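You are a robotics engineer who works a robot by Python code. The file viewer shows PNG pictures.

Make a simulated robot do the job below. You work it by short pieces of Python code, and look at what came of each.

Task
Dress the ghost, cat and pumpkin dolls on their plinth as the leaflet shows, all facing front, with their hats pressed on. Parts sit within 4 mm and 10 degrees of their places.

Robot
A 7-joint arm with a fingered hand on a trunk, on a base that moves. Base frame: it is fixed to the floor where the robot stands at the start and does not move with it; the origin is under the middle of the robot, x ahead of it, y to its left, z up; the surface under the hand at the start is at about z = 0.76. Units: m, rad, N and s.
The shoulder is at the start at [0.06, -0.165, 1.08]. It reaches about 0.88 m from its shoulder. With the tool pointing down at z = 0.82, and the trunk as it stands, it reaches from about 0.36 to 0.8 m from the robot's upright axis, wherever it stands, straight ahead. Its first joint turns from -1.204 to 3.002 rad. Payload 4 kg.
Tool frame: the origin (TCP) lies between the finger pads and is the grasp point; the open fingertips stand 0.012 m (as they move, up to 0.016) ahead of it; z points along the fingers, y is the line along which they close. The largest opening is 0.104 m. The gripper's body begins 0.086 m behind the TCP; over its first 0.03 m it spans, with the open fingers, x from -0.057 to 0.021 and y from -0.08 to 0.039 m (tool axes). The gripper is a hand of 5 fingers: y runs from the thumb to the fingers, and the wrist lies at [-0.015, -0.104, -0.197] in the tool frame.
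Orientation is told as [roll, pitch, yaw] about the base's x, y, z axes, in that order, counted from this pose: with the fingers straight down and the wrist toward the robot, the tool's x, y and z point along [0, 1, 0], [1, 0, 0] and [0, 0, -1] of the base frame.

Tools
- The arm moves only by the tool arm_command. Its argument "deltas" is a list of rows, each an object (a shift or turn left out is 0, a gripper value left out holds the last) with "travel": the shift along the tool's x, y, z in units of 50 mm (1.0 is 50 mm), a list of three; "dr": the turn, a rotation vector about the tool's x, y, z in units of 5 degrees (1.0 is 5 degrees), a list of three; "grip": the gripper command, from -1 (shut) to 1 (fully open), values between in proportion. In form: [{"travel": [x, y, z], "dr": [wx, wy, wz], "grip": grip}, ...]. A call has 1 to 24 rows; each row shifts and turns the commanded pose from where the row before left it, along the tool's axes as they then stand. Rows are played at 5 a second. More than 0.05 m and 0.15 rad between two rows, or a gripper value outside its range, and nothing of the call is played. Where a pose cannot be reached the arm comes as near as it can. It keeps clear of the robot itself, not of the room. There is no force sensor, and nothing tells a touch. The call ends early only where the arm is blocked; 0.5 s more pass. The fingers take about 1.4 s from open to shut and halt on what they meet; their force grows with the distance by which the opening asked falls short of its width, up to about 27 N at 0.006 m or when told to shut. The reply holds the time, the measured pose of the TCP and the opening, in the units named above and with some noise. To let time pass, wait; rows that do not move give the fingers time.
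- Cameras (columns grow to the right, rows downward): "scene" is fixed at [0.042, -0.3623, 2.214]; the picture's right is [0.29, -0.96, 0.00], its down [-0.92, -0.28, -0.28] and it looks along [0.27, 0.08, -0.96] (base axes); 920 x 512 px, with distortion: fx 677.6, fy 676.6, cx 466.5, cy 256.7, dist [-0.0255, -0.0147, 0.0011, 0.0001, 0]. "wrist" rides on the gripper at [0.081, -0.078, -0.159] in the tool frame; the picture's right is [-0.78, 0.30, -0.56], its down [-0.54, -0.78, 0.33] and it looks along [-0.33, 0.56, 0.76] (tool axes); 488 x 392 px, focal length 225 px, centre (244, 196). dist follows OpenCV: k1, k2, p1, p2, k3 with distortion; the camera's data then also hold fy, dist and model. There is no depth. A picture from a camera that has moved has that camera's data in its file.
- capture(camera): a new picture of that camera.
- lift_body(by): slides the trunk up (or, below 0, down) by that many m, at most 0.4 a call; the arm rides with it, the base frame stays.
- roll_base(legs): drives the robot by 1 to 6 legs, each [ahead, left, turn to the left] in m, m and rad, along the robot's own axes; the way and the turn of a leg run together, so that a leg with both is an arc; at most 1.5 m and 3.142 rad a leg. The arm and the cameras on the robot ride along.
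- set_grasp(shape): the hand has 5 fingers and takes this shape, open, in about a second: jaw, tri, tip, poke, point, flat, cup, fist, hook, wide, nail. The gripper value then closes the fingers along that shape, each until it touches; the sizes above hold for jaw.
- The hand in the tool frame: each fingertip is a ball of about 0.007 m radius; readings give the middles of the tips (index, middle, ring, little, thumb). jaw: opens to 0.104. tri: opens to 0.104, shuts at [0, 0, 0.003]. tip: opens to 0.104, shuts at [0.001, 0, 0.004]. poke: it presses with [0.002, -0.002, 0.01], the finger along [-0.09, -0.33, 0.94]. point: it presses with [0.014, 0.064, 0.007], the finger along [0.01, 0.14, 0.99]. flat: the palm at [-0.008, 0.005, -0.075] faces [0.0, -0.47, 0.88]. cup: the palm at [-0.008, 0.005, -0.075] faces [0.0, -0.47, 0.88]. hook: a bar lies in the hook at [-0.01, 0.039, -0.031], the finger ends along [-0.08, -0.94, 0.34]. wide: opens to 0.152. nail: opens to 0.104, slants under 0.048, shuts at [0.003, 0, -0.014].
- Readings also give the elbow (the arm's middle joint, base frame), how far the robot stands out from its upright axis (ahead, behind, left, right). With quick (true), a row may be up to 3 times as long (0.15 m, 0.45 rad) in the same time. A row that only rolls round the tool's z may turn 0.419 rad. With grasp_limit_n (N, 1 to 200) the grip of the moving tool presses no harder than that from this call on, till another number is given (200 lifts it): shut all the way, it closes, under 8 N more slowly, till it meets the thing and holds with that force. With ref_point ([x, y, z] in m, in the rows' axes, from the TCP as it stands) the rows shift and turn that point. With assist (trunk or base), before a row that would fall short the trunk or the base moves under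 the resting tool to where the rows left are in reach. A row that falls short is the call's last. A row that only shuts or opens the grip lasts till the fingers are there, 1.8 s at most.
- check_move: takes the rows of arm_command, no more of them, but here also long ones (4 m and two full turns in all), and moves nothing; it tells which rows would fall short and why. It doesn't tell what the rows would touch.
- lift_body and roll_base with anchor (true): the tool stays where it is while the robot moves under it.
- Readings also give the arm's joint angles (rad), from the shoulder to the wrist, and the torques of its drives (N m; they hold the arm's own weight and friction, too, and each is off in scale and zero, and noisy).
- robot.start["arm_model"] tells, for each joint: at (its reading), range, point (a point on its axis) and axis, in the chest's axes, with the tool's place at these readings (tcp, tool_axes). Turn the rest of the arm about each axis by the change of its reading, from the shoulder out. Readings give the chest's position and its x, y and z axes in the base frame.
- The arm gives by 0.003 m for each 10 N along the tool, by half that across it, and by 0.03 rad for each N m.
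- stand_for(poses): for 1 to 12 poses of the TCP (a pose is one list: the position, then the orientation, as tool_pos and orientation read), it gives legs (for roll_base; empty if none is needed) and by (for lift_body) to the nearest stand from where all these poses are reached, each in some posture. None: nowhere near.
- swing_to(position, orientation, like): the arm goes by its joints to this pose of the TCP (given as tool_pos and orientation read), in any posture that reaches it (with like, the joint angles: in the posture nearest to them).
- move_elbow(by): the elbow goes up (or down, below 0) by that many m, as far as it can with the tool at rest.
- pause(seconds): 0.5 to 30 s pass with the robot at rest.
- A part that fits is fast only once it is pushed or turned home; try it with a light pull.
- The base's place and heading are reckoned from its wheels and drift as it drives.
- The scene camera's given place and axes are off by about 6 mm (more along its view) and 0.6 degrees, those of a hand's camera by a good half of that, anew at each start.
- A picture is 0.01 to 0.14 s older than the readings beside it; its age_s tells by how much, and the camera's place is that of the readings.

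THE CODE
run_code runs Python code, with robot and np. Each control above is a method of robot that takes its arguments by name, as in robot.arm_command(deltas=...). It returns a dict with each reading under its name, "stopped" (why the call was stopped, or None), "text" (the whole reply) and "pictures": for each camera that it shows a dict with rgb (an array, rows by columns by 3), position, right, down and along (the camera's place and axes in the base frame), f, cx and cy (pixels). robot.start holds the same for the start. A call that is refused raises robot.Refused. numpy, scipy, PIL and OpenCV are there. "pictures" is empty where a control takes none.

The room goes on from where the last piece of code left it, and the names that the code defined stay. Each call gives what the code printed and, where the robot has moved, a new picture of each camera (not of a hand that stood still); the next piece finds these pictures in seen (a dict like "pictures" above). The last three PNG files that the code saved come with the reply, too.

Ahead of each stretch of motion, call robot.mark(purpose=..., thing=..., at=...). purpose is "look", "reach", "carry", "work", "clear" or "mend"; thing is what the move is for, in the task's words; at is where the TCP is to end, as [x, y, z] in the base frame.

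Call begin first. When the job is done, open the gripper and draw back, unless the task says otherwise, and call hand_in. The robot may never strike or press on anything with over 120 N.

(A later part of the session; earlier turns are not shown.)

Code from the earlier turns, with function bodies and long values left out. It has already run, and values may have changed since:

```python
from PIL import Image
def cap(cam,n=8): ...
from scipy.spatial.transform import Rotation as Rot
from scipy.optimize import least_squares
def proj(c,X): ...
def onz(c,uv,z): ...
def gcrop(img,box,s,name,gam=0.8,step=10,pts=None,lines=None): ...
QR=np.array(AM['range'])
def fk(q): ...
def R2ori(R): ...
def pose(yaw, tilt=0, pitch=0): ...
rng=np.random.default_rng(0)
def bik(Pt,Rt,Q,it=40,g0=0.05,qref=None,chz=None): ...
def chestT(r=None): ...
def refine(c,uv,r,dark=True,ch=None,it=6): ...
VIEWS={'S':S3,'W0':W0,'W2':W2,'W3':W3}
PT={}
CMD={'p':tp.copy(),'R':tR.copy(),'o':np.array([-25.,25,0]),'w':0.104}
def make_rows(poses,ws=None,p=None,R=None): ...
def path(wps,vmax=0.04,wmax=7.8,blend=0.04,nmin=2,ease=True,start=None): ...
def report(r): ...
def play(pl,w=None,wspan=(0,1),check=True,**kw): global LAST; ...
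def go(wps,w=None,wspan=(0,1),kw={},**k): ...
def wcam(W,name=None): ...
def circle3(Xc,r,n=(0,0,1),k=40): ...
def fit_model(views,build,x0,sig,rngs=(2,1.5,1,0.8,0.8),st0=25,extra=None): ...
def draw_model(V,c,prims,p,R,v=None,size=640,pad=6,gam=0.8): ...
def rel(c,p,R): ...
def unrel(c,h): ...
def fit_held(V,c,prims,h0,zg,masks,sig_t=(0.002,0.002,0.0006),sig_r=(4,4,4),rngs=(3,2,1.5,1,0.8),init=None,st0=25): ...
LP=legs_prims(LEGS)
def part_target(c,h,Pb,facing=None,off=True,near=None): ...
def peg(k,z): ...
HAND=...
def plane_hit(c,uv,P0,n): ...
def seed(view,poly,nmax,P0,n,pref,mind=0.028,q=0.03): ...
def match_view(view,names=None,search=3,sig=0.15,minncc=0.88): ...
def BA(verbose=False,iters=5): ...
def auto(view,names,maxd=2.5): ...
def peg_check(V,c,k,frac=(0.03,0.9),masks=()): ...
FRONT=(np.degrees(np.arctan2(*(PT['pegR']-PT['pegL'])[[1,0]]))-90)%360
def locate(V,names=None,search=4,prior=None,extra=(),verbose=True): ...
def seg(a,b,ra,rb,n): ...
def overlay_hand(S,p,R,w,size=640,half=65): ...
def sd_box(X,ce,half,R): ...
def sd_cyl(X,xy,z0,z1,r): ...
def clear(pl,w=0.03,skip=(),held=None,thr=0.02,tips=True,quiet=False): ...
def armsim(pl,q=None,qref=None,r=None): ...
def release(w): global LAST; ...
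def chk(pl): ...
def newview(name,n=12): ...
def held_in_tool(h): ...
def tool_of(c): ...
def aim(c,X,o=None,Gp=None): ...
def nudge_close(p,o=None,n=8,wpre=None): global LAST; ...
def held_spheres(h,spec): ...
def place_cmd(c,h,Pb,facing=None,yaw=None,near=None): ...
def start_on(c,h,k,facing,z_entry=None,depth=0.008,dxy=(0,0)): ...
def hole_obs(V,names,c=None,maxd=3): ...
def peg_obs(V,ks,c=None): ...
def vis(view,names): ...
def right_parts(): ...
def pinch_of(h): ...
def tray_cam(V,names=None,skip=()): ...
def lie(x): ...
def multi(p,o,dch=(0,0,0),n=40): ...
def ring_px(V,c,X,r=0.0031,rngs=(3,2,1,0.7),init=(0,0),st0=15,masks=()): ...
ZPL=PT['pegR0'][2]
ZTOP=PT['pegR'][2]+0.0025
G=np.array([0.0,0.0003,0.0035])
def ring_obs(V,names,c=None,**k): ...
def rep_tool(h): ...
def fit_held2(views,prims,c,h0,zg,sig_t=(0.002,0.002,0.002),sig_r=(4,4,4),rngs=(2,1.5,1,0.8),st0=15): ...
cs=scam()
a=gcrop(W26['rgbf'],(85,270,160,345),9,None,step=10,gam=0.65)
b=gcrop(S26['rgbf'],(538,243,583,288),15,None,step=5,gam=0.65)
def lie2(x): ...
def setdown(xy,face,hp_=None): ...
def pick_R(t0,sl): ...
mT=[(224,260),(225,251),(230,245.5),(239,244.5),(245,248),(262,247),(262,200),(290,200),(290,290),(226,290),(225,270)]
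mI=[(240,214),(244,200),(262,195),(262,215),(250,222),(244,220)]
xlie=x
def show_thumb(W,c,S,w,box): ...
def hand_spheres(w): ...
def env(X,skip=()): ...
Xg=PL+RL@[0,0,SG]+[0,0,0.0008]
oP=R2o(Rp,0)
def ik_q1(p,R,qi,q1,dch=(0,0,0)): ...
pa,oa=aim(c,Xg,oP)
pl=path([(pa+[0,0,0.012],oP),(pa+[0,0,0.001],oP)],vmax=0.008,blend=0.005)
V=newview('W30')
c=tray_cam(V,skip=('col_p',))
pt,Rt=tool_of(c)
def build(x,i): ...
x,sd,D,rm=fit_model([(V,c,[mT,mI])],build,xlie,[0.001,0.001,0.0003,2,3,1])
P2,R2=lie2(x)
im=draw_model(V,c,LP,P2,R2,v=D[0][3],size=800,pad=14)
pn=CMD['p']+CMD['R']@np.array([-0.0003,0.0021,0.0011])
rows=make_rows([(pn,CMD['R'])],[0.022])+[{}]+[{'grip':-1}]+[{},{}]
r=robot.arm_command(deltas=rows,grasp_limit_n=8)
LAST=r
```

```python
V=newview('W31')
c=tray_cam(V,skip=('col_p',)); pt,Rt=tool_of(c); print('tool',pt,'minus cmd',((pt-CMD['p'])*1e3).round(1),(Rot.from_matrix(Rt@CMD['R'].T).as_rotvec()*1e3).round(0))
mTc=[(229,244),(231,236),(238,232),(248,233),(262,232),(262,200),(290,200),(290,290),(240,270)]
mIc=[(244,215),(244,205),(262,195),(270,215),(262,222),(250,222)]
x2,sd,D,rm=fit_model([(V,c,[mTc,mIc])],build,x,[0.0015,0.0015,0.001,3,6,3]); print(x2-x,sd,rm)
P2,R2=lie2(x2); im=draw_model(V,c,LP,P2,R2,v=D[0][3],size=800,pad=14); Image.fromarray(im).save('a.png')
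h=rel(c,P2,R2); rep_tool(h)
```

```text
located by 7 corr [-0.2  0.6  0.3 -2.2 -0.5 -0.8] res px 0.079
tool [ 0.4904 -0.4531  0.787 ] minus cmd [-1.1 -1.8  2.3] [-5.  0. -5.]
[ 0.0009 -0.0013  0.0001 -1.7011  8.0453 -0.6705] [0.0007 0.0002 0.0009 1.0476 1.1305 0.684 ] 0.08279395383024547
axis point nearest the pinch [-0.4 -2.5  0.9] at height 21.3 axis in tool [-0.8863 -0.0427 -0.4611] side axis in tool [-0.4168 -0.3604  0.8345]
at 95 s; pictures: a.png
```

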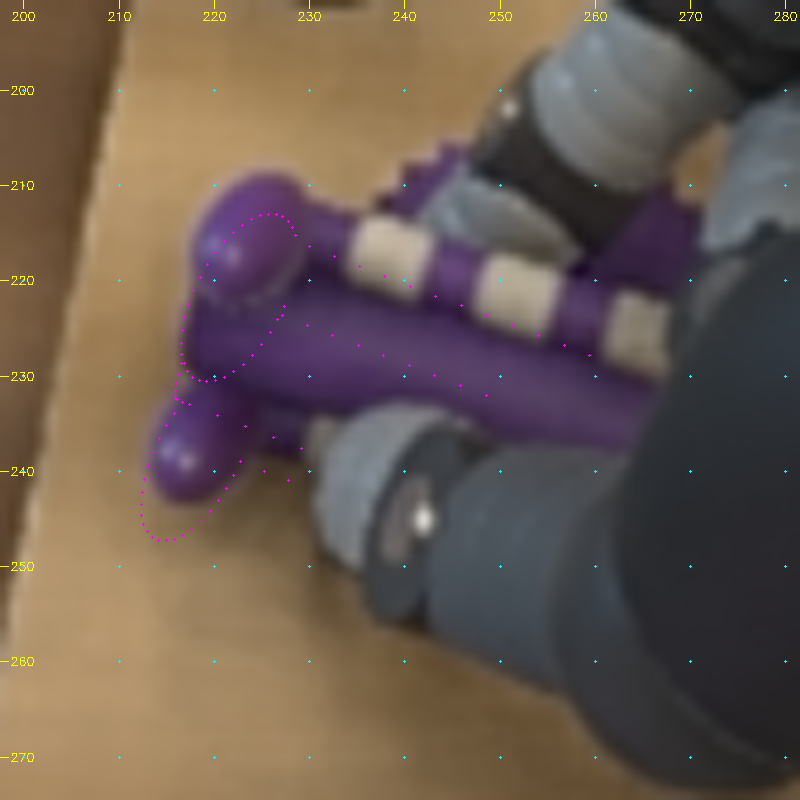

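```python
c30=tray_cam(VIEWS['W30'],skip=('col_p',)); h0=rel(c30,*lie2(x))
h,im=fit_held(V,c,LP,h0,0.0225,[mTc,mIc],sig_t=(0.002,0.002,0.002),sig_r=(4,4,4),rngs=(3,2,1.5,1,0.8)); rep_tool(h)
p_,R_=unrel(c,h); im=draw_model(V,c,LP,p_,R_,size=800,pad=14); Image.fromarray(im).save('a.png')
print(p_-lie2(x)[0])
```

```text
located by 5 corr [ 0.5  0.8  0.5  1.2 -0.8  1.1] res px 0.087
held shift mm [-0.77 -1.17  1.27] rot deg [-3.51  7.63  1.18] sd [0.78 0.12 0.98] [0.69 1.15 0.94] res 0.22
  axis [-0.1707 -0.9829  0.069 ] facing 168.3 bottom [ 0.4973 -0.43    0.783 ]
axis point nearest the pinch [ 0.1  2.  -0.1] at height 22.3 axis in tool [-0.8435  0.0253 -0.5366] side axis in tool [-0.448  -0.5845  0.6766]
[ 0.004  -0.001  -0.0001]
at 95 s; pictures: a.png
```

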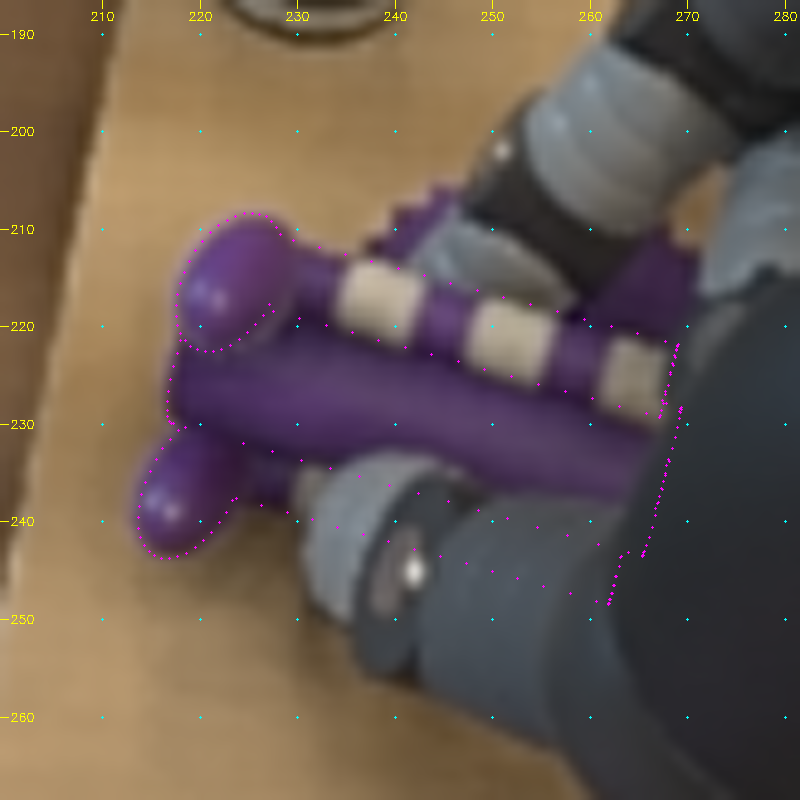

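```python
pa,oa=place_cmd(c,h,peg('R',ZTOP+0.014),facing=FRONT,near=30); pb,ob=place_cmd(c,h,peg('R',ZPL),facing=FRONT,near=30); print(pa,oa,pb)
def multi2(p,o,dch=(0,0,0),n=60):
    c,Rc=chestT(); c=c+dch
    Q=rng.uniform(QR[:,0],QR[:,1],(n,7))
    Q,e,pts=bik(np.tile(Rc.T@(np.array(p)-c),(n,1)),np.tile(Rc.T@pose(*o),(n,1,1)),Q,80)
    m=np.minimum(Q-QR[:,0],QR[:,1]-Q).min(1); ok=(e<1e-3); out=[]
    for i in np.where(ok)[0][np.argsort(-m[ok])][:3]: out.append((round(float(m[i]),2),Q[i].round(2).tolist(),(Rc@pts[i,3]+c).round(2).tolist()))
    return out
for dz in (0.07,0.15,0.22,0.26):
    print('dz',dz)
    for p in (pa,pb): print('  ',multi2(p,oa,np.array([0,0,dz]))[:2])
pl=path([(pb,oa)],start=(pa,oa)); clear(pl,0.0105,tips=False,thr=0.04)
print(robot.stand_for(poses=[list(map(float,p))+R2ori(pose(*oa)).tolist() for p in (pa,pb)])['text'])
```

```text
[ 0.4322 -0.3035  0.9648] [ 23.8088 -57.5075  -2.701 ] [ 0.4322 -0.3035  0.8078]
dz 0.07
   []
   [(0.4, [0.26, 0.81, -1.18, 2.12, -0.61, -1.52, 0.49], [0.14, -0.5, 0.98]), (0.4, [0.21, 0.79, -1.12, 2.12, -0.64, -1.49, 0.46], [0.13, -0.49, 0.97])]
dz 0.15
   [(0.19, [-0.37, -0.08, -0.17, 2.32, 2.47, 0.93, 2.48], [-0.04, -0.23, 0.97]), (0.19, [-0.37, -0.08, -0.17, 2.32, 2.47, 0.93, 2.48], [-0.04, -0.23, 0.97])]
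   [(0.65, [0.06, 0.66, -1.01, 1.86, -0.79, -1.3, 0.54], [0.09, -0.46, 1.02]), (0.65, [-0.05, 0.6, -0.87, 1.86, -0.84, -1.22, 0.46], [0.07, -0.45, 1.01])]
dz 0.22
   [(0.38, [0.24, 0.8, -1.15, 2.14, -0.61, -1.52, 0.46], [0.13, -0.5, 1.13]), (0.38, [0.24, 0.8, -1.14, 2.14, -0.62, -1.52, 0.46], [0.13, -0.5, 1.13])]
   [(0.89, [-0.07, 0.49, -0.83, 1.6, -0.99, -1.07, 0.6], [0.06, -0.41, 1.06]), (0.87, [-0.1, 0.47, -0.79, 1.6, -1.01, -1.04, 0.58], [0.05, -0.41, 1.06])]
dz 0.26
   [(0.5, [0.31, 0.79, -1.29, 2.02, -0.63, -1.5, 0.6], [0.15, -0.49, 1.17]), (0.5, [0.28, 0.79, -1.25, 2.02, -0.64, -1.49, 0.58], [0.14, -0.49, 1.17])]
   [(0.89, [0.05, 0.5, -1.03, 1.42, -0.98, -1.12, 0.79], [0.09, -0.41, 1.1]), (0.89, [0.04, 0.49, -1.01, 1.42, -0.99, -1.1, 0.78], [0.09, -0.41, 1.1])]
clearance mm: [(3, 'pegR', 'curl', 3), (17, 'plinth', 'thumb', 5), (20, 'dollM', 'index', 5), (28, 'pegM', 'index', 2), (33, 'table', 'cam', 5)]
legs: []
by: 0.1
at 95 s; pictures: scene, wrist
```

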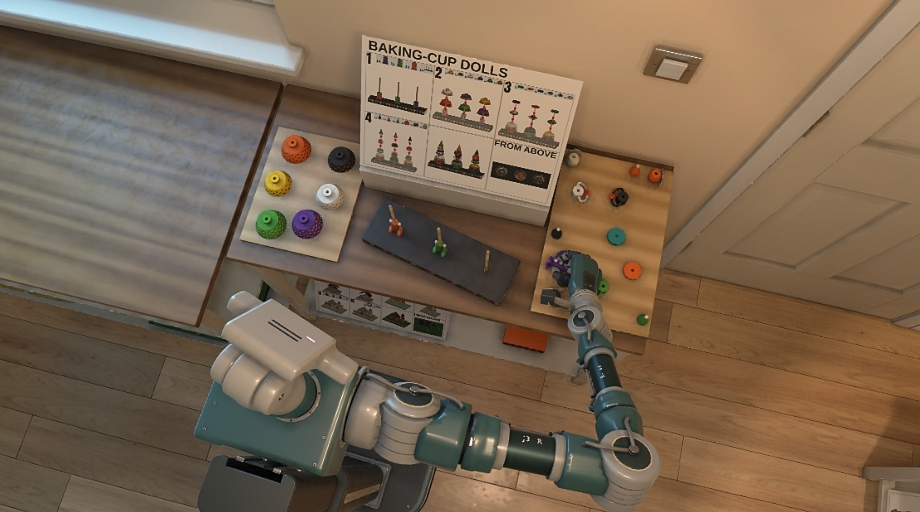

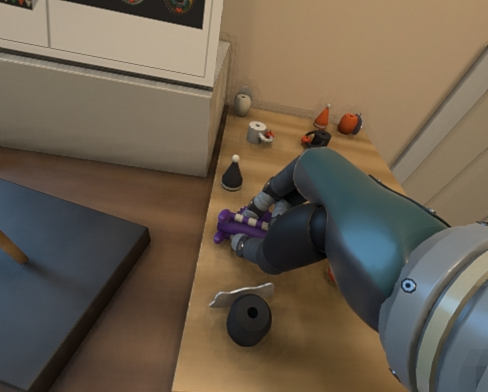

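```python
def trunk(by):
    global LAST
    z0=LAST['trunk travel left (down, up)'][0]
    r=robot.lift_body(by=by); LAST=r; dz=z0-r['trunk travel left (down, up)'][0]; CMD['p']=CMD['p']+[0,0,dz]; report(r); print('trunk moved',dz)
    if r['stopped']: print(r['text']); raise RuntimeError('stopped')
    return r
robot.mark(purpose='carry',thing='purple legs',at=[0.432,-0.3035,0.808])
r=trunk(0.025)
```

```text
t 96.1 stopped None pos [ 0.4896 -0.4538  0.8094] err mm [-1.9 -2.5 -0.2] rot err mrad [ 0.  3. -2.] w 0.0079 
  q [0.649, 1.525, -1.323, 1.82, -0.674, -0.054, 2.656] elbow [0.092, -0.6056, 1.1491] tq [9.53, 8.33, 6.5, 2.44, 0.11, -0.53, -0.05] tips [0.001, 0.013, 0.005] [0.0011, -0.0117, 0.0025] trunk [-0.667, 0.243]
trunk moved 0.025000000000000022
at 96 s; pictures: scene, wrist
```

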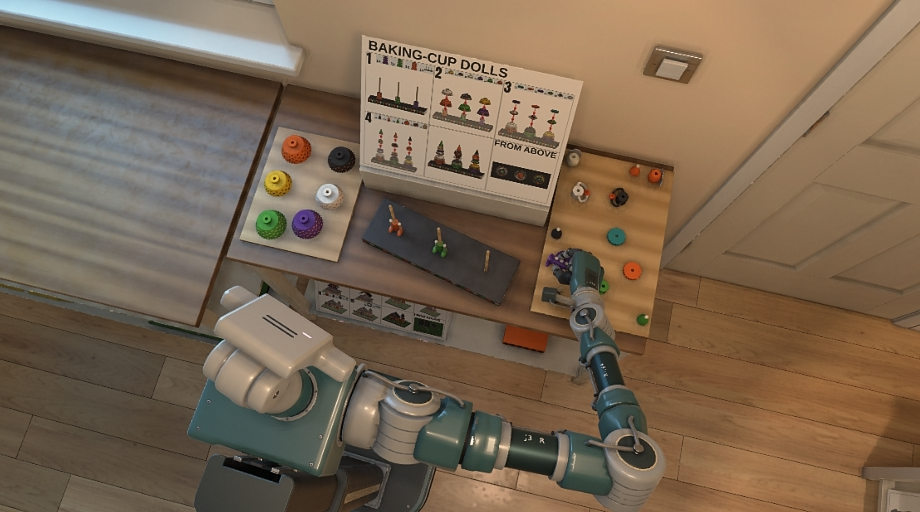

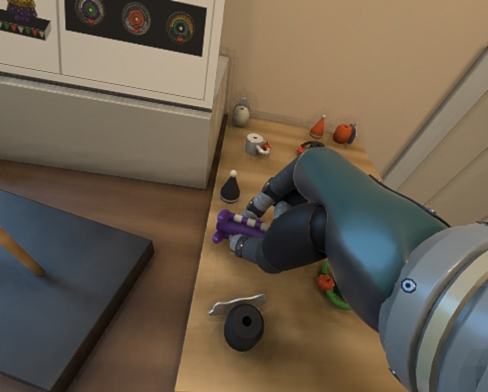

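```python
V=newview('W32'); print(V['read']['width'],V['read']['fingertips'])
c=tray_cam(V,skip=('col_p',))
h,im=fit_held(V,c,LP,h,0.0225,[mTc,mIc],sig_t=(0.002,0.002,0.002),sig_r=(4,4,4),rngs=(2,1.5,1,0.8)); rep_tool(h)
a=gcrop(VIEWS['W31']['rgbf'],(200,190,280,270),8,None); b=gcrop(V['rgbf'],(200,190,280,270),8,None)
Image.fromarray(np.hstack([a,b,im])).save('a.png')
print([robot.capture(camera='wrist')['width'] for i in range(6)])
```

```text
Traceback (most recent call last):
  File "code130", line 1, in <module>
    V=newview('W32'); print(V['read']['width'],V['read']['fingertips'])
                            ~~~~~~~~~^^^^^^^^^
KeyError: 'width'
at 96 s; pictures: none, as the robot has not moved
```

```python
c=tray_cam(V,skip=('col_p',))
h,im=fit_held(V,c,LP,h,0.0225,[mTc,mIc],sig_t=(0.002,0.002,0.002),sig_r=(4,4,4),rngs=(2,1.5,1,0.8)); rep_tool(h)
a=gcrop(VIEWS['W31']['rgbf'],(200,190,280,270),8,None); b=gcrop(V['rgbf'],(200,190,280,270),8,None)
Image.fromarray(np.hstack([a,b,im])).save('a.png')
print(V['read'].keys())
```

```text
located by 6 corr [-0.3  0.4  0.3  0.4 -1.4 -0.4] res px 0.062
held shift mm [-0.55  0.61 -0.59] rot deg [-0.56  1.35 -3.17] sd [0.69 0.12 0.87] [0.8  1.18 0.91] res 0.24
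  axis [-0.2206 -0.9722  0.0791] facing 165.0 bottom [ 0.4966 -0.4293  0.8041]
axis point nearest the pinch [-0.2  1.2  0.2] at height 22.9 axis in tool [-0.8304 -0.0247 -0.5567] side axis in tool [-0.431  -0.6047  0.6697]
dict_keys(['stopped', 'text', 'taken'])
at 96 s; pictures: a.png
```

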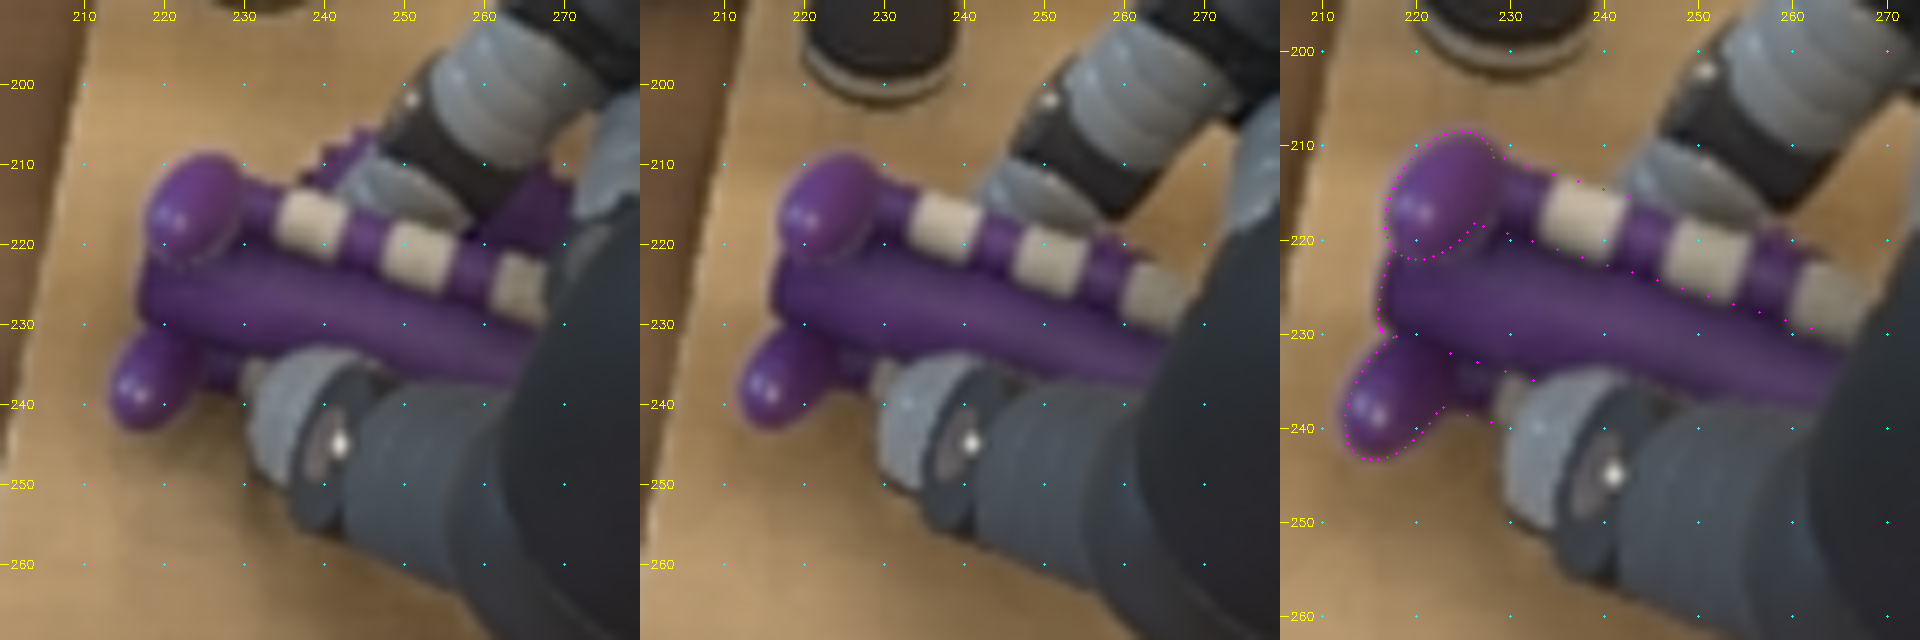

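```python
r=trunk(0.18)
pa,oa=place_cmd(c,h,peg('R',ZTOP+0.014),facing=FRONT,near=30); print(pa,oa)
HL=held_spheres(h,[((0,0,z),0.015) for z in (0.005,0.02,0.04)])
pl=path([(pa+[0.02,-0.06,0.02],(oa+CMD['o'])/2*0.7+oa*0.3),(pa+[0,0,0.012],oa),(pa,oa)],vmax=0.025,wmax=6,blend=0.03); chk(pl); clear(pl,0.0105,held=HL,thr=0.03)
for p,o in pl: print(p.round(3),o.round(0))
```

```text
t 98.7 stopped None pos [ 0.4895 -0.4549  0.9887] err mm [-2.  -3.6 -0.9] rot err mrad [-2.  3. -2.] w 0.0079 
  q [0.656, 1.525, -1.328, 1.82, -0.668, -0.056, 2.651] elbow [0.0923, -0.6045, 1.3288] tq [9.48, 8.44, 6.73, 2.31, 0.12, -0.68, -0.06] tips [0.001, 0.013, 0.005] [0.0011, -0.0117, 0.0025] trunk [-0.847, 0.063]
trunk moved 0.17999999999999994
[ 0.4327 -0.3028  0.9655] [ 29.6416 -56.1373   2.5407]
17 rows: every row is in reach
clearance mm: [(3, 'pegR', 'held', 16)]
[ 0.49  -0.447  0.989] [ -3.  26. -12.]
[ 0.486 -0.438  0.989] [ -1.  20. -11.]
[ 0.482 -0.429  0.989] [  1.  15. -10.]
[ 0.478 -0.42   0.988] [ 3.  9. -9.]
[ 0.474 -0.412  0.988] [ 6.  4. -8.]
[ 0.47  -0.403  0.987] [ 8. -2. -7.]
[ 0.466 -0.394  0.987] [10. -7. -6.]
[ 0.462 -0.385  0.986] [ 12. -13.  -5.]
[ 0.459 -0.376  0.986] [ 14. -18.  -4.]
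[ 0.455 -0.366  0.985] [ 17. -24.  -3.]
[ 0.451 -0.356  0.984] [ 19. -29.  -2.]
[ 0.447 -0.346  0.983] [ 21. -35.  -1.]
[ 0.443 -0.335  0.982] [ 23. -40.  -0.]
[ 0.44  -0.324  0.98 ] [ 25. -46.   1.]
[ 0.436 -0.313  0.978] [ 28. -51.   2.]
[ 0.433 -0.304  0.974] [ 29. -56.   2.]
[ 0.433 -0.303  0.965] [ 30. -56.   3.]
at 99 s; pictures: scene, wrist
```

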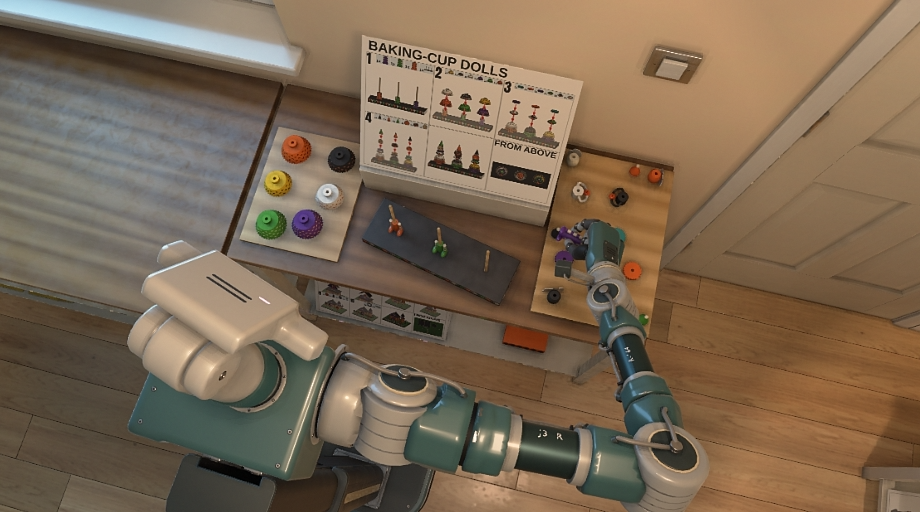

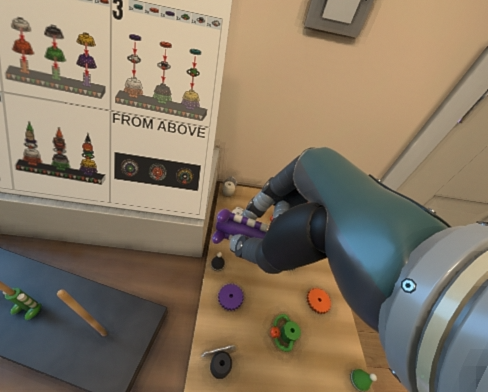

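```python
V=newview('W33'); c=tray_cam(V,skip=('col_p',))
u=ring_obs(V,['col_p'],c); print(u)
Xc=onz(c,u[0][1],PT['col_p'][2]); print('collar now',Xc,(Xc-PT['col_p'])*1e3)
def simq(pl,q=None,sub=3,pr=True,dch=(0,0,0)):
    cc,Rc=chestT(); cc=cc+dch; q=np.array(LAST['joint angles'] if q is None else q,float); out=[]
    for p,o in pl:
        Pt=Rc.T@(np.array(p)-cc); Rt=Rc.T@pose(*o); qi=q.copy()
        def f(x):
            P,Rr,pts,_=fk(x); return np.r_[Pt-P,0.3*Rot.from_matrix(Rt@Rr.T).as_rotvec(),0.002*(x-qi)]
        s=least_squares(f,np.clip(q,QR[:,0]+1e-3,QR[:,1]-1e-3),bounds=(QR[:,0],QR[:,1])); q=s.x; out.append(q)
        if pr: print(q.round(2),round(np.linalg.norm(s.fun[:6])*1e3,1))
    return np.array(out)
_=simq(pl)
Image.fromarray(gcrop(V['rgbf'],(180,160,400,392),4,None,pts=[proj(c,PT[n]) for n in right_parts()],step=20)).save('a.png')
```

```text
located by 5 corr [-0.2 -0.1 -0.4 -1.5  1.3 -0.4] res px 0.027
[]
Traceback (most recent call last):
  File "code133", line 3, in <module>
    Xc=onz(c,u[0][1],PT['col_p'][2]); print('collar now',Xc,(Xc-PT['col_p'])*1e3)
             ~^^^
IndexError: list index out of range
at 99 s; pictures: none, as the robot has not moved
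```

```python
print(HAND)
u=refine(V,proj(c,PT['col_p']),3.1*225/((PT['col_p']-c['position'])@c['along']*1e3)*0.85,True)
Xc=onz(c,u,PT['col_p'][2]); print('collar now',Xc,(Xc-PT['col_p'])*1e3)
def simq(pl,q=None,sub=3,pr=True,dch=(0,0,0)):
    cc,Rc=chestT(); cc=cc+dch; q=np.array(LAST['joint angles'] if q is None else q,float); out=[]
    for p,o in pl:
        Pt=Rc.T@(np.array(p)-cc); Rt=Rc.T@pose(*o); qi=q.copy()
        def f(x):
            P,Rr,pts,_=fk(x); return np.r_[Pt-P,0.3*Rot.from_matrix(Rt@Rr.T).as_rotvec(),0.002*(x-qi)]
        s=least_squares(f,np.clip(q,QR[:,0]+1e-3,QR[:,1]-1e-3),bounds=(QR[:,0],QR[:,1])); q=s.x; out.append(q)
        if pr: print(q.round(2),round(np.linalg.norm(s.fun[:6])*1e3,1))
    return np.array(out)
_=simq(pl)
Image.fromarray(gcrop(V['rgbf'],(180,160,400,392),4,None,pts=[proj(c,PT[n]) for n in right_parts()],step=20)).save('a.png')
```

```text
[(205, 300), (215, 275), (222, 230), (228, 214), (240, 195), (250, 168), (300, 140), (335, 140), (380, 168), (488, 205), (488, 392), (375, 392), (370, 335), (325, 275), (270, 295), (225, 322)]
collar now [ 0.5126 -0.4639  0.7786] [-0.1863  0.7319  0.    ]
[ 0.93  1.52 -1.6   1.84 -0.26 -0.07  2.21] 0.3
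[ 1.12  1.52 -1.77  1.89  0.27 -0.16  1.6 ] 0.2
[ 1.17  1.51 -1.8   1.94  0.4  -0.26  1.39] 0.0
[ 1.19  1.5  -1.81  1.99  0.42 -0.36  1.29] 0.0
[ 1.2   1.48 -1.81  2.04  0.4  -0.47  1.23] 0.0
[ 1.21  1.45 -1.81  2.09  0.36 -0.59  1.19] 0.0
[ 1.21  1.42 -1.82  2.13  0.32 -0.7   1.15] 0.0
[ 1.21  1.38 -1.83  2.17  0.27 -0.82  1.12] 0.0
[ 1.2   1.33 -1.84  2.21  0.21 -0.94  1.09] 0.0
[ 1.19  1.27 -1.85  2.24  0.16 -1.06  1.07] 0.0
[ 1.18  1.21 -1.87  2.26  0.1  -1.18  1.04] 0.0
[ 1.16  1.14 -1.9   2.28  0.03 -1.31  1.02] 0.0
[ 1.14  1.06 -1.92  2.28 -0.03 -1.43  0.99] 0.0
[ 1.11  0.98 -1.95  2.27 -0.09 -1.55  0.96] 0.0
[ 1.09  0.9  -1.99  2.25 -0.16 -1.67  0.92] 0.0
[ 1.06  0.83 -2.02  2.23 -0.22 -1.75  0.9 ] 0.0
[ 1.05  0.82 -2.03  2.2  -0.23 -1.75  0.91] 0.0
at 99 s; pictures: a.png
```

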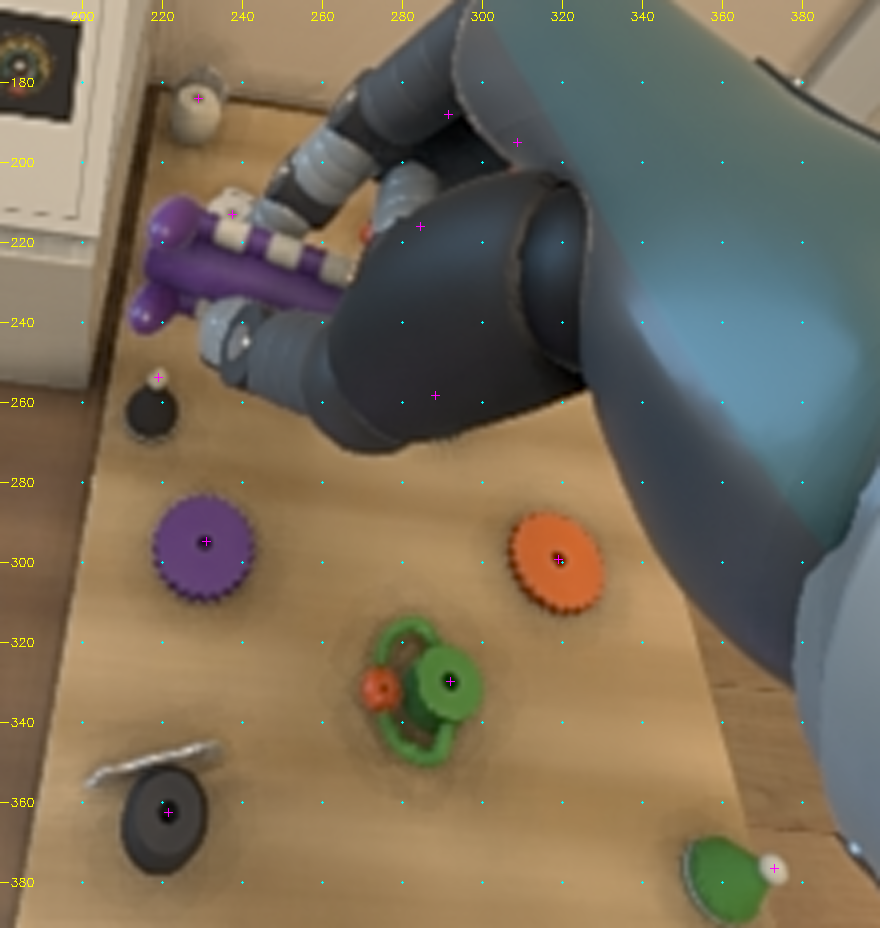

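```python
PT['col_p']=(PT['col_p']+Xc)/2 if False else Xc
s0=(CMD['p'].copy(),CMD['o'].copy())
def lerp(a,b,t): return (a[0]+(b[0]-a[0])*t,a[1]+(b[1]-a[1])*t)
pl2=[lerp(s0,pl[0],0.25),lerp(s0,pl[0],0.6),pl[0],lerp(pl[0],pl[1],0.4),lerp(pl[0],pl[1],0.9),lerp(pl[1],pl[2],0.7)]+[lerp(pl[i],pl[i+1],0.7) for i in range(2,len(pl)-2)]+[pl[-2],lerp(pl[-2],pl[-1],0.7),pl[-1]]
print(len(pl2)); chk(pl2)
r=play(pl2)
```

```text
22
22 rows: every row is in reach
t 103.4 stopped None pos [ 0.4325 -0.3031  0.9668] err mm [-0.2 -0.3  1.3] rot err mrad [-8.  7.  1.] w 0.0101 
  q [1.157, 0.777, -2.143, 2.208, -0.164, -1.773, 0.979] elbow [0.2977, -0.4929, 1.2423] tq [13.91, 1.71, 4.31, 5.64, -1.08, -0.68, 0.15] tips [0.0012, 0.0119, 0.004] [-0.0002, -0.0125, 0.0038] trunk [-0.847, 0.063]
at 103 s; pictures: scene, wrist
```

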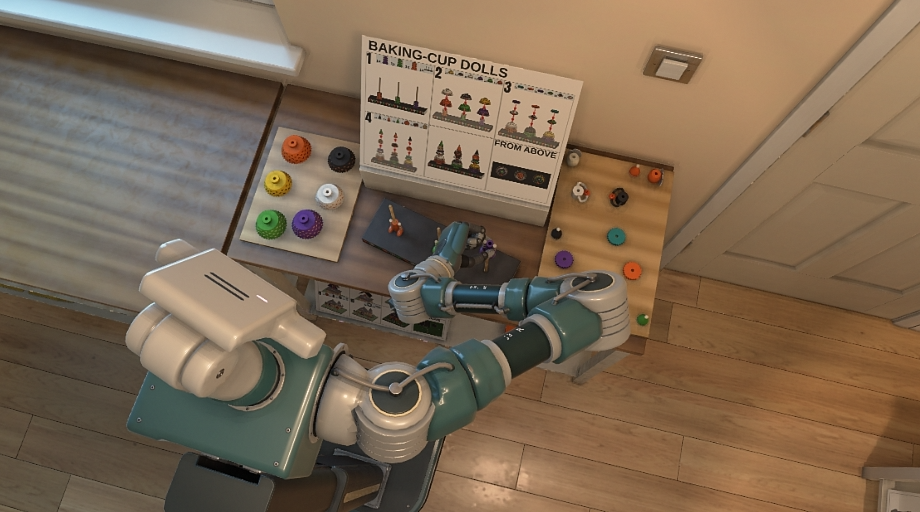

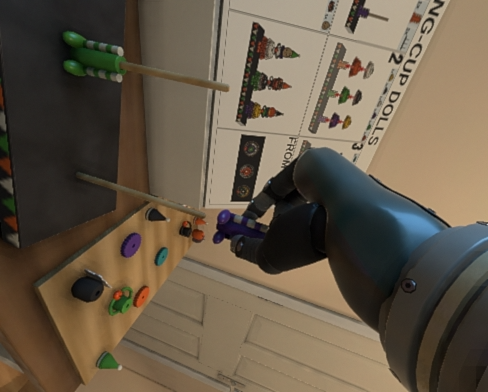

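```python
V=newview('W34'); S=cap('scene',16)
c0=wcam(V)
ex=hole_obs(V,[n for n in right_parts() if n in('col_p','col_t','col_o','hat_g','hat_k','body_g')]); print(len(ex))
ex2=peg_obs(V,'MR'); print(len(ex2))
c,x=locate(V,extra=ex+ex2); pt,Rt=tool_of(c); print('tool',pt,'minus cmd',((pt-CMD['p'])*1e3).round(1),(Rot.from_matrix(Rt@CMD['R'].T).as_rotvec()*1e3).round(0))
peg_check(V,c,'R'); peg_check(V,c,'M')
h2,im=fit_held(V,c,LP,h,0.0225,[mTc,mIc],sig_t=(0.001,0.001,0.001),sig_r=(3,3,3),rngs=(2,1.5,1,0.8),st0=15); rep_tool(h2)
p_,R_=unrel(c,h2); print('bottom minus peg top',(p_-PT['pegR'])*1e3)
a=gcrop(V['rgbf'],(180,190,270,280),7.12,None,gam=0.6,pts=[proj(c,PT['pegR'])],lines=[proj(c,circle3(peg('R',ZTOP),0.003))])
b=draw_model(S,cs,LP,p_,R_,pad=22)
Image.fromarray(np.hstack([a[:640,:640],im,b])).save('a.png')
```

```text
6
0
located by 20 corr [ 0.7 -1.5  0.3  0.3  0.1 -2.5] res px 0.059
tool [ 0.4323 -0.3035  0.9666] minus cmd [-0.4 -0.7  1.1] [-7.  7. -1.]
peg R seen offset along [-0.6 -0.8 -0. ] mm: -0.26 -0.5 n 13
peg M seen offset along [-0.07 -1.   -0.  ] mm: nan -0.26 n 2
held shift mm [-1.07  0.18  0.44] rot deg [ 1.57 -1.49  5.25] sd [0.77 0.57 0.26] [0.57 0.83 0.83] res 0.15
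  axis [-0.0179 -0.0206  0.9996] facing 175.5 bottom [ 0.4344 -0.305   0.9422]
axis point nearest the pinch [ 0.2  0.3 -0.3] at height 22.5 axis in tool [-0.8364 -0.06   -0.5449] side axis in tool [-0.4366 -0.5281  0.7283]
bottom minus peg top [-1.0909 -0.0507 18.0686]
at 103 s; pictures: a.png
```

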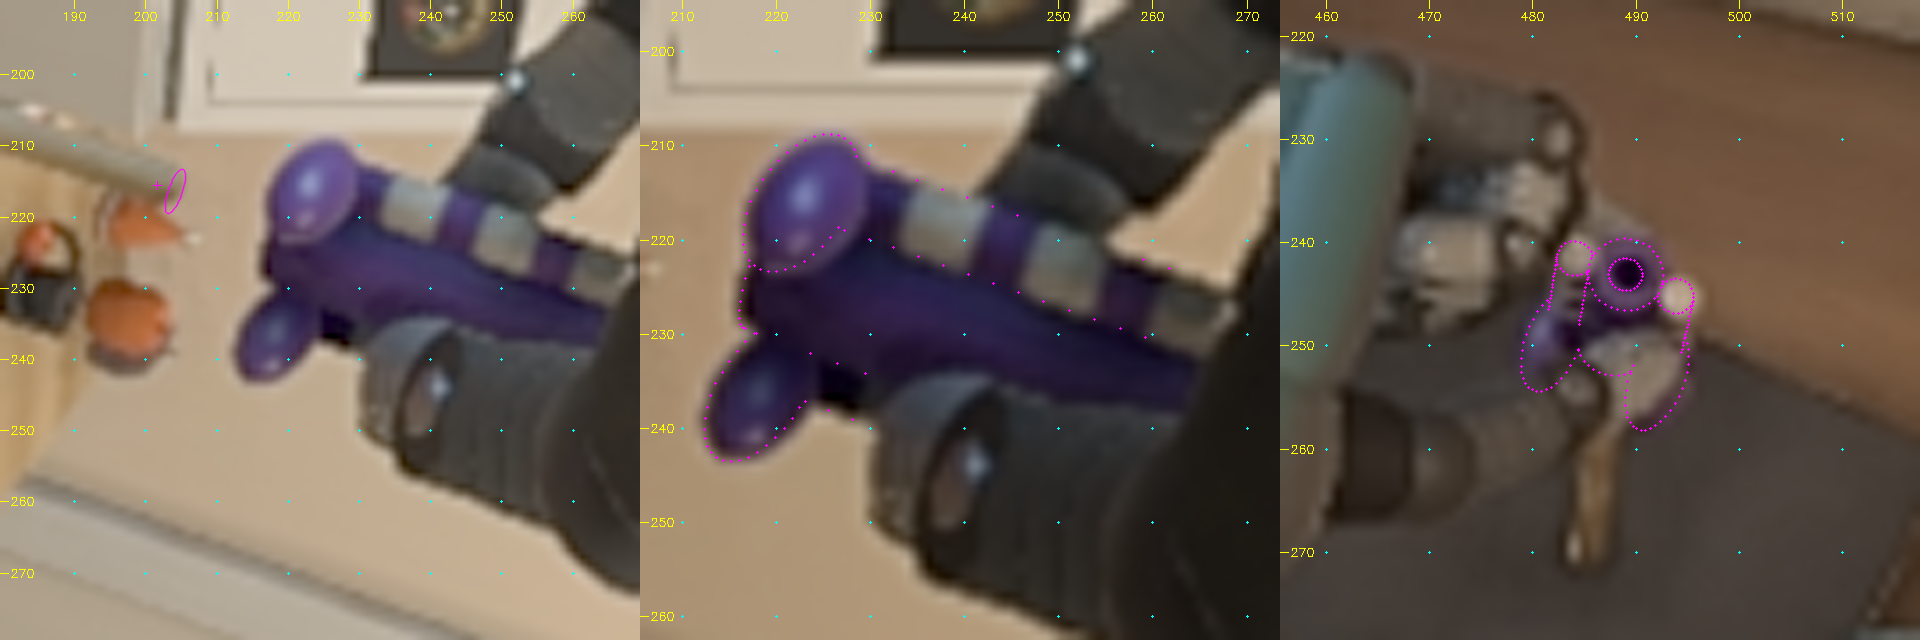

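```python
for nm in ('top',):
    T=p_+R_@[0,0,0.0448]; u=refine(S,proj(cs,T),1.5,True); print('scene hole offset mm',(onz(cs,u,T[2])-T)*1e3)
for n in ('body_w','head_ghost','body_k'):
    u=refine(S,proj(cs,PT[n]),1.3,True); print(n,(onz(cs,u,PT[n][2])-PT[n])*1e3)
for n in ('col_p','col_t','col_o','sk_o','sk_g','ov_w'):
    u=refine(S,proj(cs,PT[n]),1.3,True); print(n,(onz(cs,u,PT[n][2])-PT[n])*1e3)
```

```text
scene hole offset mm [ 0.407  -0.6094  0.    ]
body_w [-0.6585  0.0231  0.    ]
head_ghost [-0.2962  0.0816 -0.    ]
body_k [-0.5308  0.0816  0.    ]
col_p [-0.6663  0.2834  0.    ]
col_t [ 0.6054 -0.7849  0.    ]
col_o [ 0.4629  0.1893 -0.    ]
sk_o [ 0.4284 -0.2629  0.    ]
sk_g [-0.1991  0.2045  0.    ]
ov_w [-0.5103 -0.5595  0.    ]
at 103 s; pictures: none, as the robot has not moved
```

```python
mSc=[(455,220),(481,220),(482,246),(486,248),(496,247),(496,262),(455,272)]
h3,im=fit_held2([(V,c,[mTc,mIc]),(S,cs,[mSc])],LP,c,h2,0.0225,sig_t=(0.001,0.001,0.001),sig_r=(3,3,3)); rep_tool(h3)
Image.fromarray(im).save('a.png')
p_,R_=unrel(c,h3); print('bottom minus peg top',(p_-peg('R',ZTOP))*1e3)
pa,oa=part_target(c,h3,peg('R',ZTOP),FRONT); print((pa-CMD['p'])*1e3,oa-CMD['o'])
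```

```text
held shift mm [ 0.35 -0.33 -0.17] rot deg [ 0.49  0.49 -0.49] sd [0.21 0.16 0.09] [0.42 0.56 0.66] res 0.11
  axis [-0.0096 -0.029   0.9995] facing 175.0 bottom [ 0.4346 -0.3052  0.942 ]
axis point nearest the pinch [-0.1  0.5  0. ] at height 22.7 axis in tool [-0.8426 -0.0566 -0.5355] side axis in tool [-0.4272 -0.5352  0.7287]
bottom minus peg top [-0.9307 -0.1866 15.3983]
[  1.4068   0.9888 -15.4593] [-2.6494 -1.1508  2.4108]
at 103 s; pictures: a.png
```

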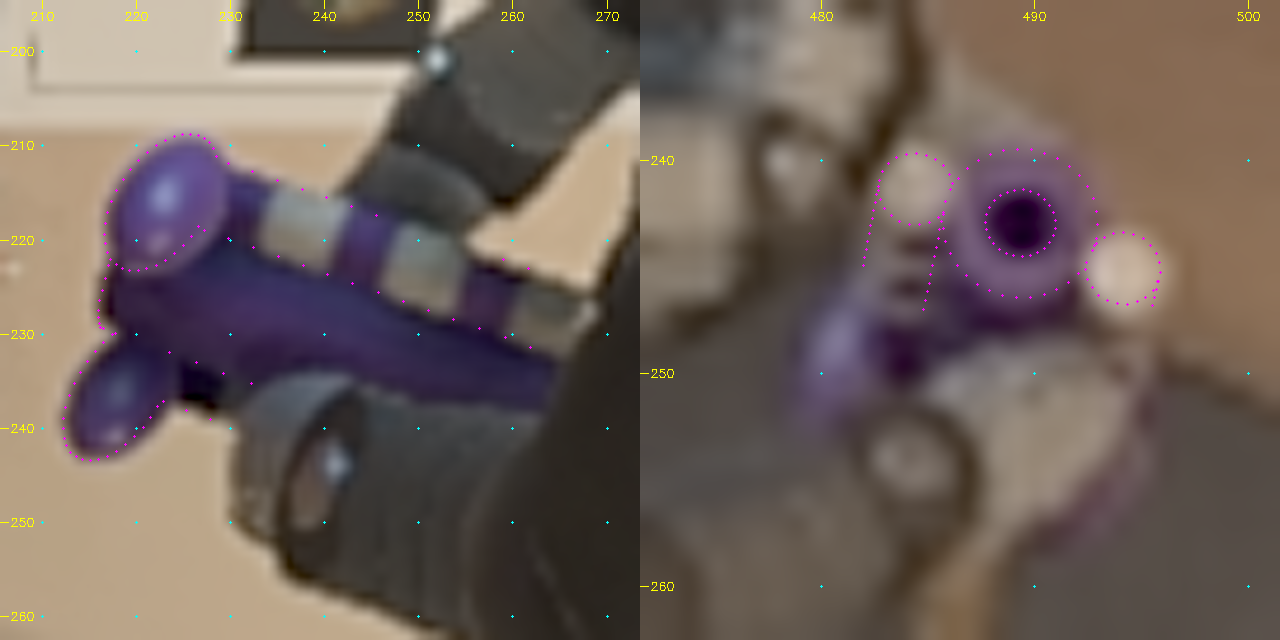

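```python
h=h3; r=start_on(c,h,'R',171.0,dxy=(0.00015,0.0002))
```

```text
move [  1.5   1.2 -15.5] [-2.  -1.2  2.4]
t 104.7 stopped None pos [ 0.4348 -0.3021  0.9429] err mm [ 0.5 -0.4  0.9] rot err mrad [ 2.  5. -1.] w 0.0102 
  q [1.093, 0.712, -2.107, 2.11, -0.129, -1.815, 1.005] elbow [0.3023, -0.4775, 1.2198] tq [13.92, 0.88, 4.43, 5.26, -0.97, -0.95, 0.13] tips [0.0012, 0.0119, 0.004] [-0.0002, -0.0125, 0.0038] trunk [-0.847, 0.063]
at 105 s; pictures: scene, wrist
```

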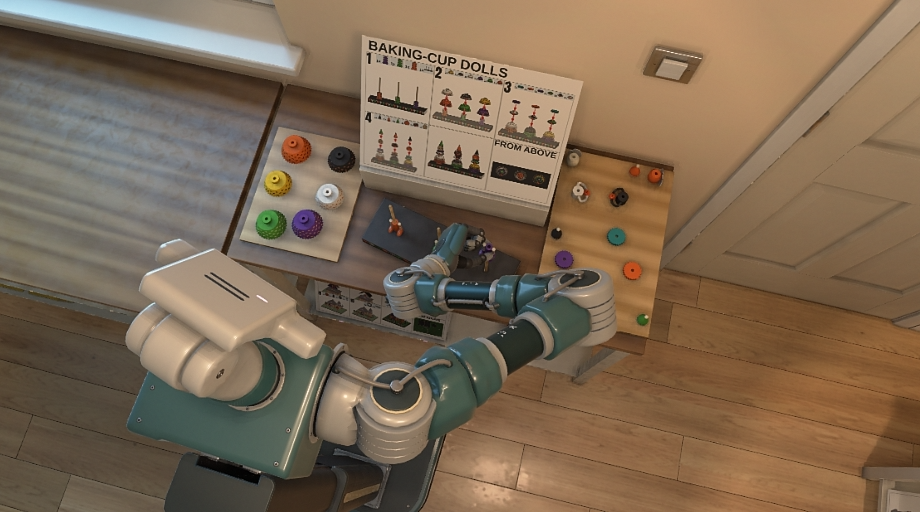

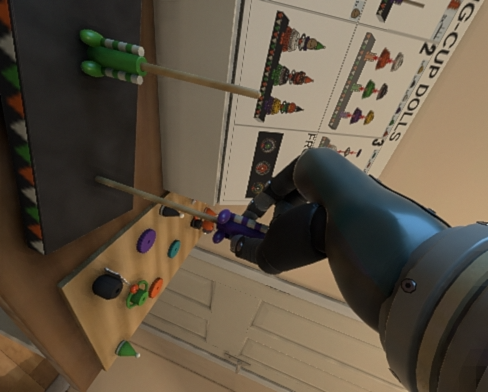

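```python
V=newview('W35'); S=cap('scene',12)
ex=hole_obs(V,[n for n in right_parts() if n in('col_p','col_t','col_o','hat_g','hat_k','body_g')])
c,x=locate(V,extra=ex); pt,Rt=tool_of(c); print('tool minus cmd',((pt-CMD['p'])*1e3).round(1)); peg_check(V,c,'R',frac=(0.1,0.9))
h2,im=fit_held2([(V,c,[mTc,mIc])],LP,c,h,0.0225,sig_t=(0.001,0.001,0.001),sig_r=(3,3,3)); rep_tool(h2)
p_,R_=unrel(c,h2); print('bottom minus peg top',(p_-peg('R',ZTOP))*1e3)
b=draw_model(S,cs,LP,p_,R_,pad=22)
Image.fromarray(np.hstack([im,b])).save('a.png')
pb,ob=part_target(c,h2,peg('R',ZPL+0.0005),FRONT); print(pb-CMD['p'],ob-CMD['o'])
pl=path([(pb,CMD['o'])],vmax=0.016); chk(pl); clear(pl,0.0105,tips=False,thr=0.04); _=simq(pl)
```

```text
located by 20 corr [ 0.4 -0.9  0.4 -0.3  0.3 -1.7] res px 0.052
tool minus cmd [-1.4 -0.8  1. ]
peg R seen offset along [-0.66 -0.75 -0.  ] mm: nan -0.15 n 13
held shift mm [-0.13  0.14  0.01] rot deg [ 0.62 -0.34 -0.56] sd [0.61 0.52 0.22] [0.56 0.79 0.8 ] res 0.15
  axis [-0.0093 -0.0165  0.9998] facing 170.3 bottom [ 0.4348 -0.3045  0.9185]
axis point nearest the pinch [ 0.   0.4 -0.1] at height 22.7 axis in tool [-0.8462 -0.0664 -0.5288] side axis in tool [-0.414  -0.5428  0.7307]
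bottom minus peg top [-0.7134  0.4936 -8.0883]
[ 0.0009 -0.0001 -0.1344] [ 1.4415 -0.5762  1.7122]
10 rows: every row is in reach
clearance mm: [(4, 'pegR', 'curl', 9), (11, 'dollM', 'index', 9), (15, 'plinth', 'index', 9), (19, 'pegM', 'palm', 9), (34, 'table', 'index', 9)]
[ 1.08  0.71 -2.12  2.08 -0.15 -1.79  1.02] 0.0
[ 1.05  0.69 -2.12  2.03 -0.16 -1.78  1.04] 0.0
[ 1.03  0.67 -2.13  1.99 -0.17 -1.76  1.07] 0.0
[ 1.    0.65 -2.13  1.94 -0.18 -1.74  1.09] 0.0
[ 0.98  0.63 -2.14  1.88 -0.19 -1.72  1.11] 0.0
[ 0.95  0.61 -2.14  1.83 -0.2  -1.69  1.13] 0.0
[ 0.93  0.59 -2.15  1.78 -0.21 -1.67  1.15] 0.0
[ 0.9   0.57 -2.15  1.72 -0.21 -1.65  1.17] 0.0
[ 0.88  0.55 -2.15  1.67 -0.22 -1.63  1.19] 0.0
[ 0.87  0.55 -2.15  1.65 -0.22 -1.62  1.19] 0.0
at 105 s; pictures: scene, wrist, a.png
```

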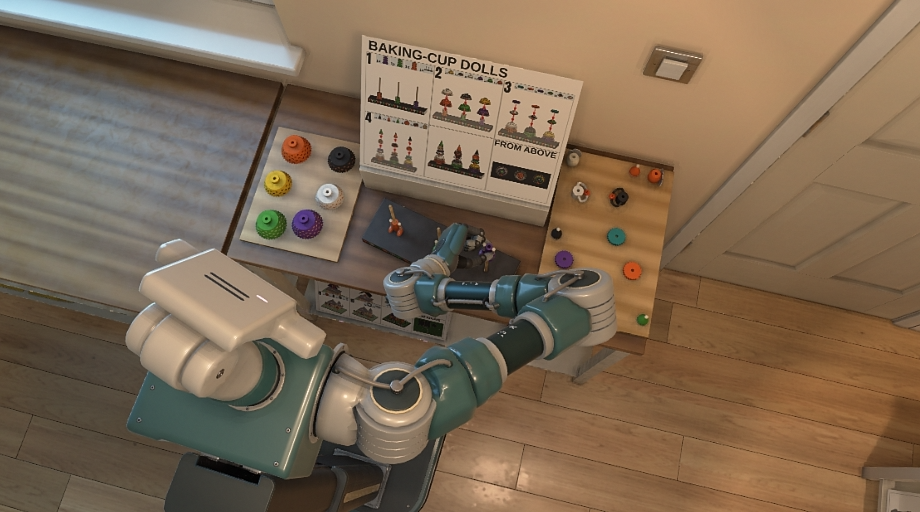

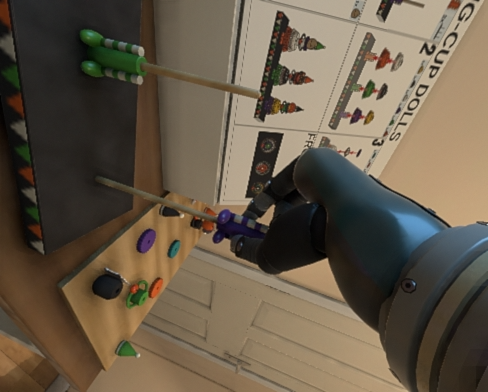

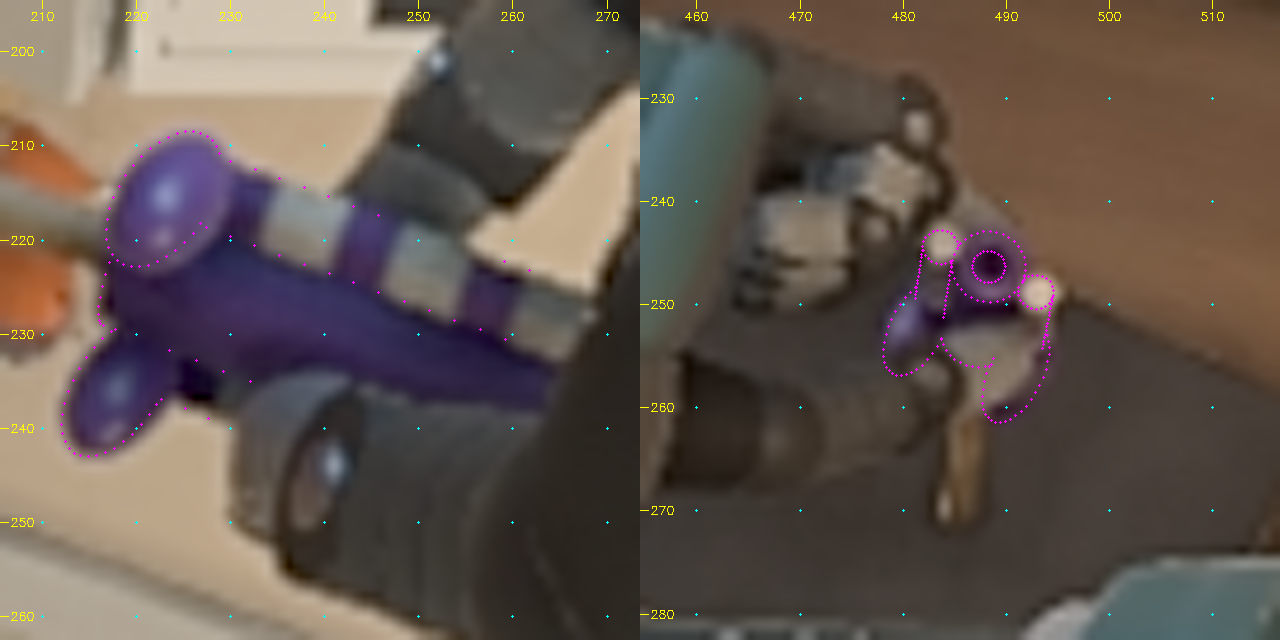

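```python
h=h2; pbot=CMD['p']+[0.0007,-0.0002,-0.1344]
r=go([(CMD['p']+[0.0006,-0.0002,-0.08],CMD['o']+[0,-0.4,0.5])],vmax=0.016)
```

```text
t 106.6 stopped None pos [ 0.4339 -0.3023  0.8622] err mm [-1.  -0.4  0.2] rot err mrad [ 3.  3. -3.] w 0.0105 
  q [0.967, 0.611, -2.145, 1.854, -0.178, -1.723, 1.119] elbow [0.2993, -0.4465, 1.1788] tq [13.99, 1.85, 3.81, 4.82, -0.84, -1.0, 0.12] tips [0.0007, 0.0132, 0.0047] [-0.0008, -0.0123, 0.0027] trunk [-0.847, 0.063]
at 107 s; pictures: scene, wrist
```

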